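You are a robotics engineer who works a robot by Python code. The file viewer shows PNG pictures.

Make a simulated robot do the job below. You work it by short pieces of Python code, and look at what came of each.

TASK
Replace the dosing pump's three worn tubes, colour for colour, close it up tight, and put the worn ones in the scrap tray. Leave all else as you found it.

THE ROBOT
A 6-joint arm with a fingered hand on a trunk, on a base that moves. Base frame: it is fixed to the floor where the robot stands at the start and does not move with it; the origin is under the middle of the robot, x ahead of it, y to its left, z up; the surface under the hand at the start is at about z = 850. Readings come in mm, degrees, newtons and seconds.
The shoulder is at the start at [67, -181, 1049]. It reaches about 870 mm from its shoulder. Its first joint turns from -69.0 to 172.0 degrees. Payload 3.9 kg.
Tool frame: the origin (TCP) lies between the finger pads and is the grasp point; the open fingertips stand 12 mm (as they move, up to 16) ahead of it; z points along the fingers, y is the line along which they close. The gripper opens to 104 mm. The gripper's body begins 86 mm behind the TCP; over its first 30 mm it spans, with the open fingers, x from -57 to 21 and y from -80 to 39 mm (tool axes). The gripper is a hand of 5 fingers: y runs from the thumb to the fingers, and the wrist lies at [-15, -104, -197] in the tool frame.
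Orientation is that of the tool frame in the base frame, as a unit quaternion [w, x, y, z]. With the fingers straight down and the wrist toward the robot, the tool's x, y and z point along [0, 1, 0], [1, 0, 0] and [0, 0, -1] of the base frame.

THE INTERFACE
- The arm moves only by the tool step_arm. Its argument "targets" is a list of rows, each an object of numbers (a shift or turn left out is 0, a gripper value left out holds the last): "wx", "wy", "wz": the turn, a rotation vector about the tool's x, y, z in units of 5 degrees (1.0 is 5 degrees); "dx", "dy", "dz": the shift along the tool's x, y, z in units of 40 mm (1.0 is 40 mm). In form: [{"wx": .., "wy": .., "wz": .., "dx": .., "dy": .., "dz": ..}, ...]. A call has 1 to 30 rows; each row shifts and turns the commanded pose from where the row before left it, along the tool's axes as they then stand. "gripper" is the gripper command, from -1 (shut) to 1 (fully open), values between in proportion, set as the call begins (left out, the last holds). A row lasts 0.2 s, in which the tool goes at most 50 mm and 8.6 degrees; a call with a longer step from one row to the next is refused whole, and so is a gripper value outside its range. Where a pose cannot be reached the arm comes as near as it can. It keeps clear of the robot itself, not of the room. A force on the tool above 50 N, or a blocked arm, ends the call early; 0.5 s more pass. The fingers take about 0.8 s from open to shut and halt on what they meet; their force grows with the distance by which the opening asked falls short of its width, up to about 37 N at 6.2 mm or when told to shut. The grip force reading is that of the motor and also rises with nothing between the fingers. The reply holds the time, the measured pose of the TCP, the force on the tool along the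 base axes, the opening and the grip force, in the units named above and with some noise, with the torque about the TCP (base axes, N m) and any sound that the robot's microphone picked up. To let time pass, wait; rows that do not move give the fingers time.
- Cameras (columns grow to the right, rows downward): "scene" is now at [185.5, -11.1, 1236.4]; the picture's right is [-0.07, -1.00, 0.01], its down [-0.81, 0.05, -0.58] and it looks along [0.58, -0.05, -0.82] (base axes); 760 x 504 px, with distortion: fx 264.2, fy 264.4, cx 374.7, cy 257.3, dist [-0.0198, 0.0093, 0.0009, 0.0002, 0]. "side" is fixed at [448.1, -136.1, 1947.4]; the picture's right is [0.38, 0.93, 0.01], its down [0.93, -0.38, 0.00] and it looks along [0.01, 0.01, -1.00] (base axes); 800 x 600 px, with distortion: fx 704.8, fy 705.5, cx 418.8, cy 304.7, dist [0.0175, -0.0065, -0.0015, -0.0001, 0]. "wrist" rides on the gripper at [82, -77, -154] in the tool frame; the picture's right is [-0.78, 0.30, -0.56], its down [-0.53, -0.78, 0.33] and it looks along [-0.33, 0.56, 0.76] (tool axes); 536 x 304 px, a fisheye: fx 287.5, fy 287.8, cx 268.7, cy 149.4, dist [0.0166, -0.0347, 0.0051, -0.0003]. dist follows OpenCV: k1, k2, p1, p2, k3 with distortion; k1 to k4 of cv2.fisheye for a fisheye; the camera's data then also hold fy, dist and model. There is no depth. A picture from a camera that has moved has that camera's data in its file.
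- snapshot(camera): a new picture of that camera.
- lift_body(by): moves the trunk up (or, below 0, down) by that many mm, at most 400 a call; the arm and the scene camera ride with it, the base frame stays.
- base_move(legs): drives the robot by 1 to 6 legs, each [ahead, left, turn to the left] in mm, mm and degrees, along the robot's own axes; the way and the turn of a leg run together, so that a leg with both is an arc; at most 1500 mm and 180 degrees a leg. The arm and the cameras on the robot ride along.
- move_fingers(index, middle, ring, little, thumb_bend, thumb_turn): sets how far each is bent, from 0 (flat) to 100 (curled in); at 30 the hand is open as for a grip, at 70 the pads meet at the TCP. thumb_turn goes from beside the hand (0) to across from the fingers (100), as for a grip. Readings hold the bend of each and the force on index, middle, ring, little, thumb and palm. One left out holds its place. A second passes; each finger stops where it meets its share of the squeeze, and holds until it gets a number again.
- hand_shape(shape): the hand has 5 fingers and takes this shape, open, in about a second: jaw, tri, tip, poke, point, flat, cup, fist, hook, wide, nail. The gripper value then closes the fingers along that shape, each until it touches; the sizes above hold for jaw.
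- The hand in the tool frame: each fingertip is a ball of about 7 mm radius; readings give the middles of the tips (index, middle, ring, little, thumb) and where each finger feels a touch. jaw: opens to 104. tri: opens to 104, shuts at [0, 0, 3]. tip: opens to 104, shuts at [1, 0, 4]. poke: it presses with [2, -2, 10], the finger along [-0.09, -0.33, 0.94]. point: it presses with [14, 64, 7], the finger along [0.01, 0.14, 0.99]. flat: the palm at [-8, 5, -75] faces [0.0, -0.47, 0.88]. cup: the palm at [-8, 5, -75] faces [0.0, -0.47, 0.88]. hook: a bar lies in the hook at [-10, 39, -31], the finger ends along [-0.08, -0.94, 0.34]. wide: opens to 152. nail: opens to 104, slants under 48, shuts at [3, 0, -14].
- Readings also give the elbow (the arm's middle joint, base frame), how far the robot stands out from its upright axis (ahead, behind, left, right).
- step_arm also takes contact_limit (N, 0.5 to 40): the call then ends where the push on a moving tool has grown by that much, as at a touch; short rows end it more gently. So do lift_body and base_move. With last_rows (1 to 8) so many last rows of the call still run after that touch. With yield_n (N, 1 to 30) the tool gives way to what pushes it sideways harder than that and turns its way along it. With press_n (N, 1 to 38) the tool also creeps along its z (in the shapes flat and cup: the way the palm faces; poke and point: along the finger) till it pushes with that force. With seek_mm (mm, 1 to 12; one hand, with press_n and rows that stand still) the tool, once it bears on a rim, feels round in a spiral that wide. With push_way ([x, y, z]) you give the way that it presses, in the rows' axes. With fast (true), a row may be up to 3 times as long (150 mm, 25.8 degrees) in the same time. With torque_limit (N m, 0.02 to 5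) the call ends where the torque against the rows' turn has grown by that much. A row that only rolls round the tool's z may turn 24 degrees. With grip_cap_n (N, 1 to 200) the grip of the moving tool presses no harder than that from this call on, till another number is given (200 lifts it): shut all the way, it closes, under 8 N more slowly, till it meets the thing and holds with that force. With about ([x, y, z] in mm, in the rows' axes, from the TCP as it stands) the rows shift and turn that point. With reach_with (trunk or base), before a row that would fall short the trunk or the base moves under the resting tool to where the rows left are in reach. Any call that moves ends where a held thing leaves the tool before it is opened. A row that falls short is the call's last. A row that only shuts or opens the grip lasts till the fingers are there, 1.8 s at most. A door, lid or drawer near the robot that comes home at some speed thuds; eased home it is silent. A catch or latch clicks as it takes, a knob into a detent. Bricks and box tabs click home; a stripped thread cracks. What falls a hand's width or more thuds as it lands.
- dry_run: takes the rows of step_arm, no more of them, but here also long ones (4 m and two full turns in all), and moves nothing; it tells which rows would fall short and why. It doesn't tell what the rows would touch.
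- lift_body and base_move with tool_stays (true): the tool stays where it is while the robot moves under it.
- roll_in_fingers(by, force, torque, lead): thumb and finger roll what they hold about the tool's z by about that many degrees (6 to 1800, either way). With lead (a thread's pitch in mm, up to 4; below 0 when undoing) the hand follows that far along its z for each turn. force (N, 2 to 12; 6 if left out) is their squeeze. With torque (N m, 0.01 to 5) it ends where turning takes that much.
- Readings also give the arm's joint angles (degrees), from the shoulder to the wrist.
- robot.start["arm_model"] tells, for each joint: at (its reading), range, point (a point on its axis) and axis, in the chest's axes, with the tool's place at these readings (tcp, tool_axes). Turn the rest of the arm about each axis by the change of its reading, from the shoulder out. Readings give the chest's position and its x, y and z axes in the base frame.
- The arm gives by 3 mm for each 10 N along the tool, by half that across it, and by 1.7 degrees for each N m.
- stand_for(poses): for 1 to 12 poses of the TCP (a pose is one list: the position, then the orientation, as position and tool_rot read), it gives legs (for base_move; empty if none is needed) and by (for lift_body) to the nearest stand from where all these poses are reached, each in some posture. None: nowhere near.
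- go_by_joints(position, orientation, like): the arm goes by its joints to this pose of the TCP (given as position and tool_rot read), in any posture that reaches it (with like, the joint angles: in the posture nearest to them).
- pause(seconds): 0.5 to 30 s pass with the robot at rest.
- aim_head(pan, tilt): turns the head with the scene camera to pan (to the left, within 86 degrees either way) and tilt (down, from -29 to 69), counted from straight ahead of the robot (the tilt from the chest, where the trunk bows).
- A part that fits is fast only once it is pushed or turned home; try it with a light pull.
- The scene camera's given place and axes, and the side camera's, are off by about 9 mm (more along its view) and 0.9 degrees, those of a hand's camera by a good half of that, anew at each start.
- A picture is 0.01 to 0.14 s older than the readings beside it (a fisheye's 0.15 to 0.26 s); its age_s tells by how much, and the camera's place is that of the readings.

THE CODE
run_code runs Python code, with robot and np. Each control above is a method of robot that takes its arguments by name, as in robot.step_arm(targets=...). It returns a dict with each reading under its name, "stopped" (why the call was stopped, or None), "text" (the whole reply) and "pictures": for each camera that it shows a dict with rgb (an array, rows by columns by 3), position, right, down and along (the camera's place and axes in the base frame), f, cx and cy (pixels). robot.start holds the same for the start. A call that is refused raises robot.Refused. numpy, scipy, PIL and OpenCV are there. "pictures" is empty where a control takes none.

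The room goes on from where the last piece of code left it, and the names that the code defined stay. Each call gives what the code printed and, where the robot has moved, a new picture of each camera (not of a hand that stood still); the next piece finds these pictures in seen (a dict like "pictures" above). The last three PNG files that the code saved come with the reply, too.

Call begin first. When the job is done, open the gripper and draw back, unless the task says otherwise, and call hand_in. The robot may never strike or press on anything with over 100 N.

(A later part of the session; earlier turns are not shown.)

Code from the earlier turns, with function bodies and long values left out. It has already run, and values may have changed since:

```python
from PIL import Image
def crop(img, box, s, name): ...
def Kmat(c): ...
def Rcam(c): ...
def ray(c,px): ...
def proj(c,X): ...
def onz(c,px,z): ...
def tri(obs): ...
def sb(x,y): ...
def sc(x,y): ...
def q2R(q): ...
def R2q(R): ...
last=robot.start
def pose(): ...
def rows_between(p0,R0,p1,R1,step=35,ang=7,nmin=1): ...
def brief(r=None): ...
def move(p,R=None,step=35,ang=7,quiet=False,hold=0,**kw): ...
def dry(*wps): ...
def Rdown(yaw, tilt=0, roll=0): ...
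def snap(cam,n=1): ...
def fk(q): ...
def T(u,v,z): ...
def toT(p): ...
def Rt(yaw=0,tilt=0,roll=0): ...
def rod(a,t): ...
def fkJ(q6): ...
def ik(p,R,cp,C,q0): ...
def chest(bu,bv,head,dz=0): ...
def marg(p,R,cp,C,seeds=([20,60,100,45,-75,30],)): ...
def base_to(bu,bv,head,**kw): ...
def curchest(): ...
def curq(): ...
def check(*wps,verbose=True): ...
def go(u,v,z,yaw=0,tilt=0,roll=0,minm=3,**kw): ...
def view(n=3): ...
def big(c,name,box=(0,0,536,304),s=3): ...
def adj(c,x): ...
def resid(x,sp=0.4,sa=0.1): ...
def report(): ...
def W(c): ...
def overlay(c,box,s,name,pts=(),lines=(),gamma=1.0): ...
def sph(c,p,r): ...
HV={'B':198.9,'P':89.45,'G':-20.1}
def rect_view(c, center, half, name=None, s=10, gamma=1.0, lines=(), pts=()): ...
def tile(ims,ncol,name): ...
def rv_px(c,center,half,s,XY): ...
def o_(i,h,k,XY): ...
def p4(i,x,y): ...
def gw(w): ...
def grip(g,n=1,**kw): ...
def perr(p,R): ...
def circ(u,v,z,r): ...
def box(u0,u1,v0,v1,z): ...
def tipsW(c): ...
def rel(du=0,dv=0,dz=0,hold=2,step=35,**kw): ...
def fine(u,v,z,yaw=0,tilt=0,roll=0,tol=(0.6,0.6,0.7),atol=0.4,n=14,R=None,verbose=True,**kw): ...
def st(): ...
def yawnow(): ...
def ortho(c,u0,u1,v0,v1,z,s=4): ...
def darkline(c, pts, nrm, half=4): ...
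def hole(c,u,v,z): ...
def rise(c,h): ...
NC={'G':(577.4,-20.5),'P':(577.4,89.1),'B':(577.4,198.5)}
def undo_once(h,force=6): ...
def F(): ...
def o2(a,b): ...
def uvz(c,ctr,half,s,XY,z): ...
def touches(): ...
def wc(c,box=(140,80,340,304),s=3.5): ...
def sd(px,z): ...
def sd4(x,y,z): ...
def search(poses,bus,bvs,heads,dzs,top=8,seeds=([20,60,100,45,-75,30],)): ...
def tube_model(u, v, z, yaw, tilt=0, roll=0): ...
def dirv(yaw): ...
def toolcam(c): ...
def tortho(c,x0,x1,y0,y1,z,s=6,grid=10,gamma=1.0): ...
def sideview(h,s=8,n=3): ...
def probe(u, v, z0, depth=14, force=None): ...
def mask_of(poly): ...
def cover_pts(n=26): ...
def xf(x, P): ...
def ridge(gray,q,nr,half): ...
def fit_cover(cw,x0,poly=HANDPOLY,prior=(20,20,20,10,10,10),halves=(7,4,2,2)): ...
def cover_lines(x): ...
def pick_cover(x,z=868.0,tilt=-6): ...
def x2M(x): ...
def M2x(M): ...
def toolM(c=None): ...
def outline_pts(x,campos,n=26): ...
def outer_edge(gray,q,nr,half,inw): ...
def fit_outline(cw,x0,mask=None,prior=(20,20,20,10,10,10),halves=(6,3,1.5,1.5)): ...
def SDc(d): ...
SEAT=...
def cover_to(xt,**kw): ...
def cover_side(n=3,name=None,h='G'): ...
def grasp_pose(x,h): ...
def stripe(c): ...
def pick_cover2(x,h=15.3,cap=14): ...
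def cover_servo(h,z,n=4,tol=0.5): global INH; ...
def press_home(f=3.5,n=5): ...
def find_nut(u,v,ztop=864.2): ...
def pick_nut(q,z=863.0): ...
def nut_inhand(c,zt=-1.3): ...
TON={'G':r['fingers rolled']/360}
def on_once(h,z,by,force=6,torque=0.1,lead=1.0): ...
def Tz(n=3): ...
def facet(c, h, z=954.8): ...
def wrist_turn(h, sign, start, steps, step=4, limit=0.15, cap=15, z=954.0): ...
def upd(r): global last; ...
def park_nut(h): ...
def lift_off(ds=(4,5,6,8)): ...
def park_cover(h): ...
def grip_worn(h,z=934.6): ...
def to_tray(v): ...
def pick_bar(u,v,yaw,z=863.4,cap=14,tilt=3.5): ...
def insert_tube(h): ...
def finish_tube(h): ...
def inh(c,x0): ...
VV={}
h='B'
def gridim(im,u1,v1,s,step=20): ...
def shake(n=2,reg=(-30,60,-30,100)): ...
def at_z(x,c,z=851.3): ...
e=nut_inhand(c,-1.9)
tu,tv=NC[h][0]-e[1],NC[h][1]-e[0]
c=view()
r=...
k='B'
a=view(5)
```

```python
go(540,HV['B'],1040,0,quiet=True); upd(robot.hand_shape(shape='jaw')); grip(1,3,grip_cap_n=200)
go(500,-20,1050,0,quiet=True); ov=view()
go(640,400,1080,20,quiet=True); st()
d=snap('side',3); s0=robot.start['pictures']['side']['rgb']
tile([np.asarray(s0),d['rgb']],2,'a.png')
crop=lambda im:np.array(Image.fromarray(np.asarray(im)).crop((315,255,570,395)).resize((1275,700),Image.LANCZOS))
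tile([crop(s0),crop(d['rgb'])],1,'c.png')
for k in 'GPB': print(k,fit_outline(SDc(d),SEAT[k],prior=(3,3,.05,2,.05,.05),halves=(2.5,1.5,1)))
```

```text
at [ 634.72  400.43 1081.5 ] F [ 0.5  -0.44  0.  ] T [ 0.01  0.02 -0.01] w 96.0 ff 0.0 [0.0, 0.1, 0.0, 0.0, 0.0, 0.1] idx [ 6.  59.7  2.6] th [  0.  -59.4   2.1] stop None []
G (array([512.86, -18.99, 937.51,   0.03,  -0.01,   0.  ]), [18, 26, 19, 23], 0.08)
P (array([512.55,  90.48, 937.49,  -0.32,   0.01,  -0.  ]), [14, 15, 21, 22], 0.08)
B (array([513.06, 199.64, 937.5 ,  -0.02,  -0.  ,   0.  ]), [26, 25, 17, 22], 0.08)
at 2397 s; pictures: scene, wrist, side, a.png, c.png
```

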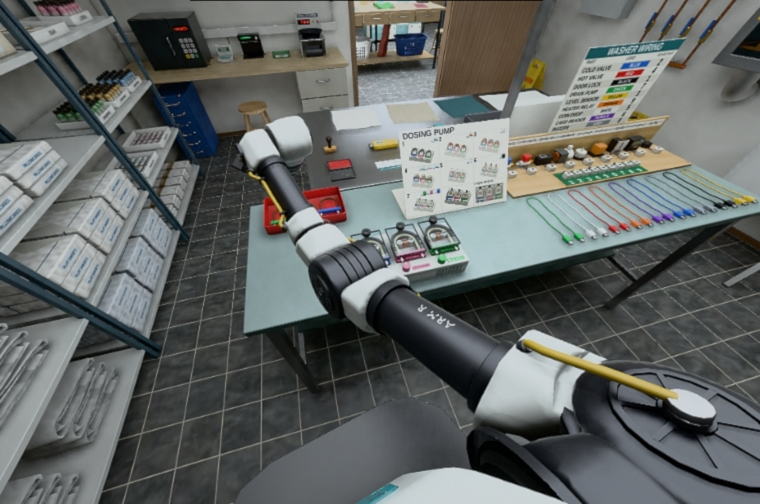

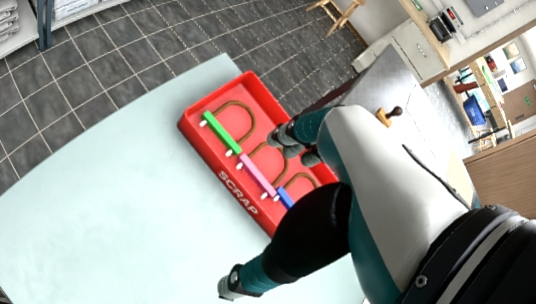

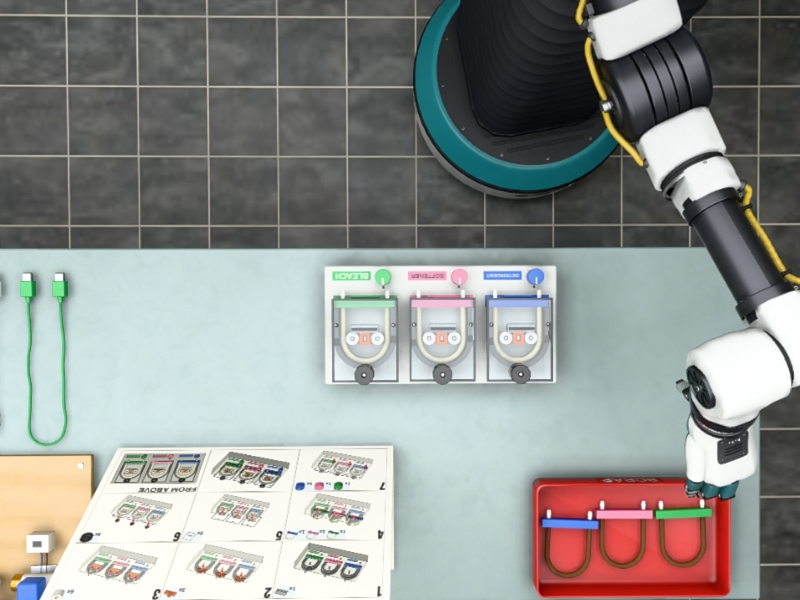

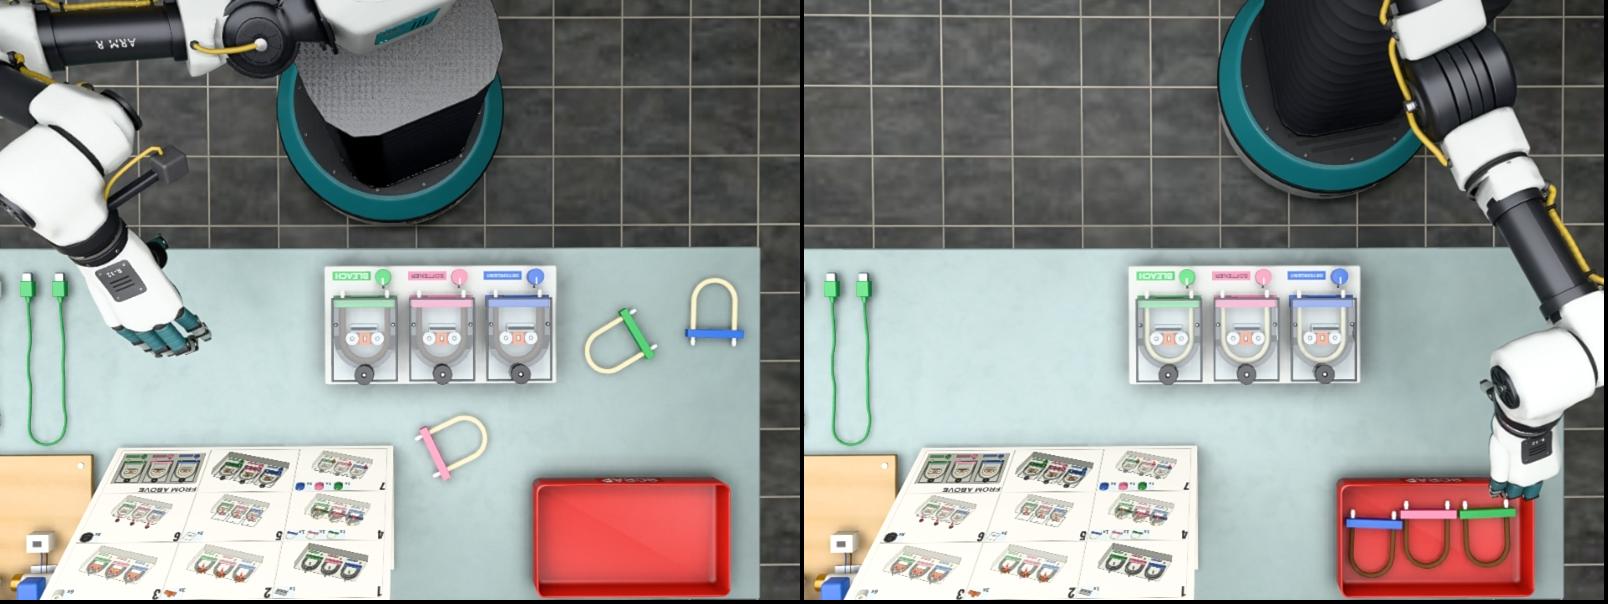

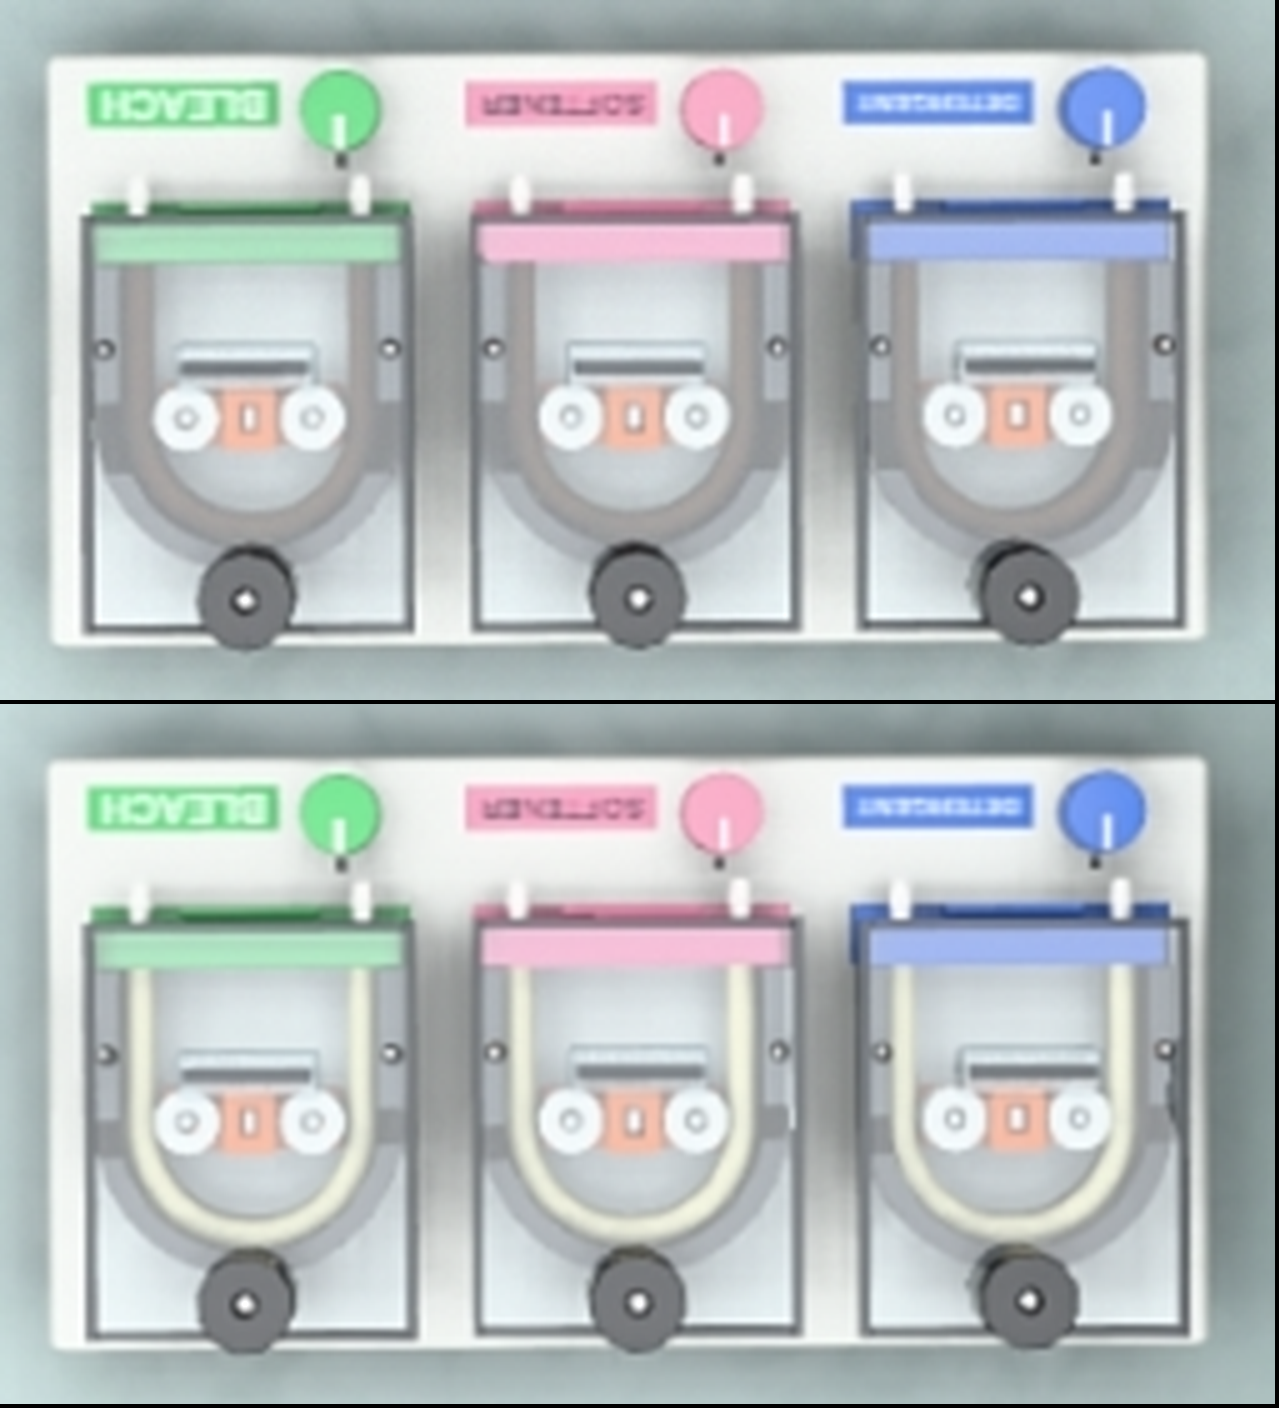

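Request:
hand_in()

```text
Handed in.
```

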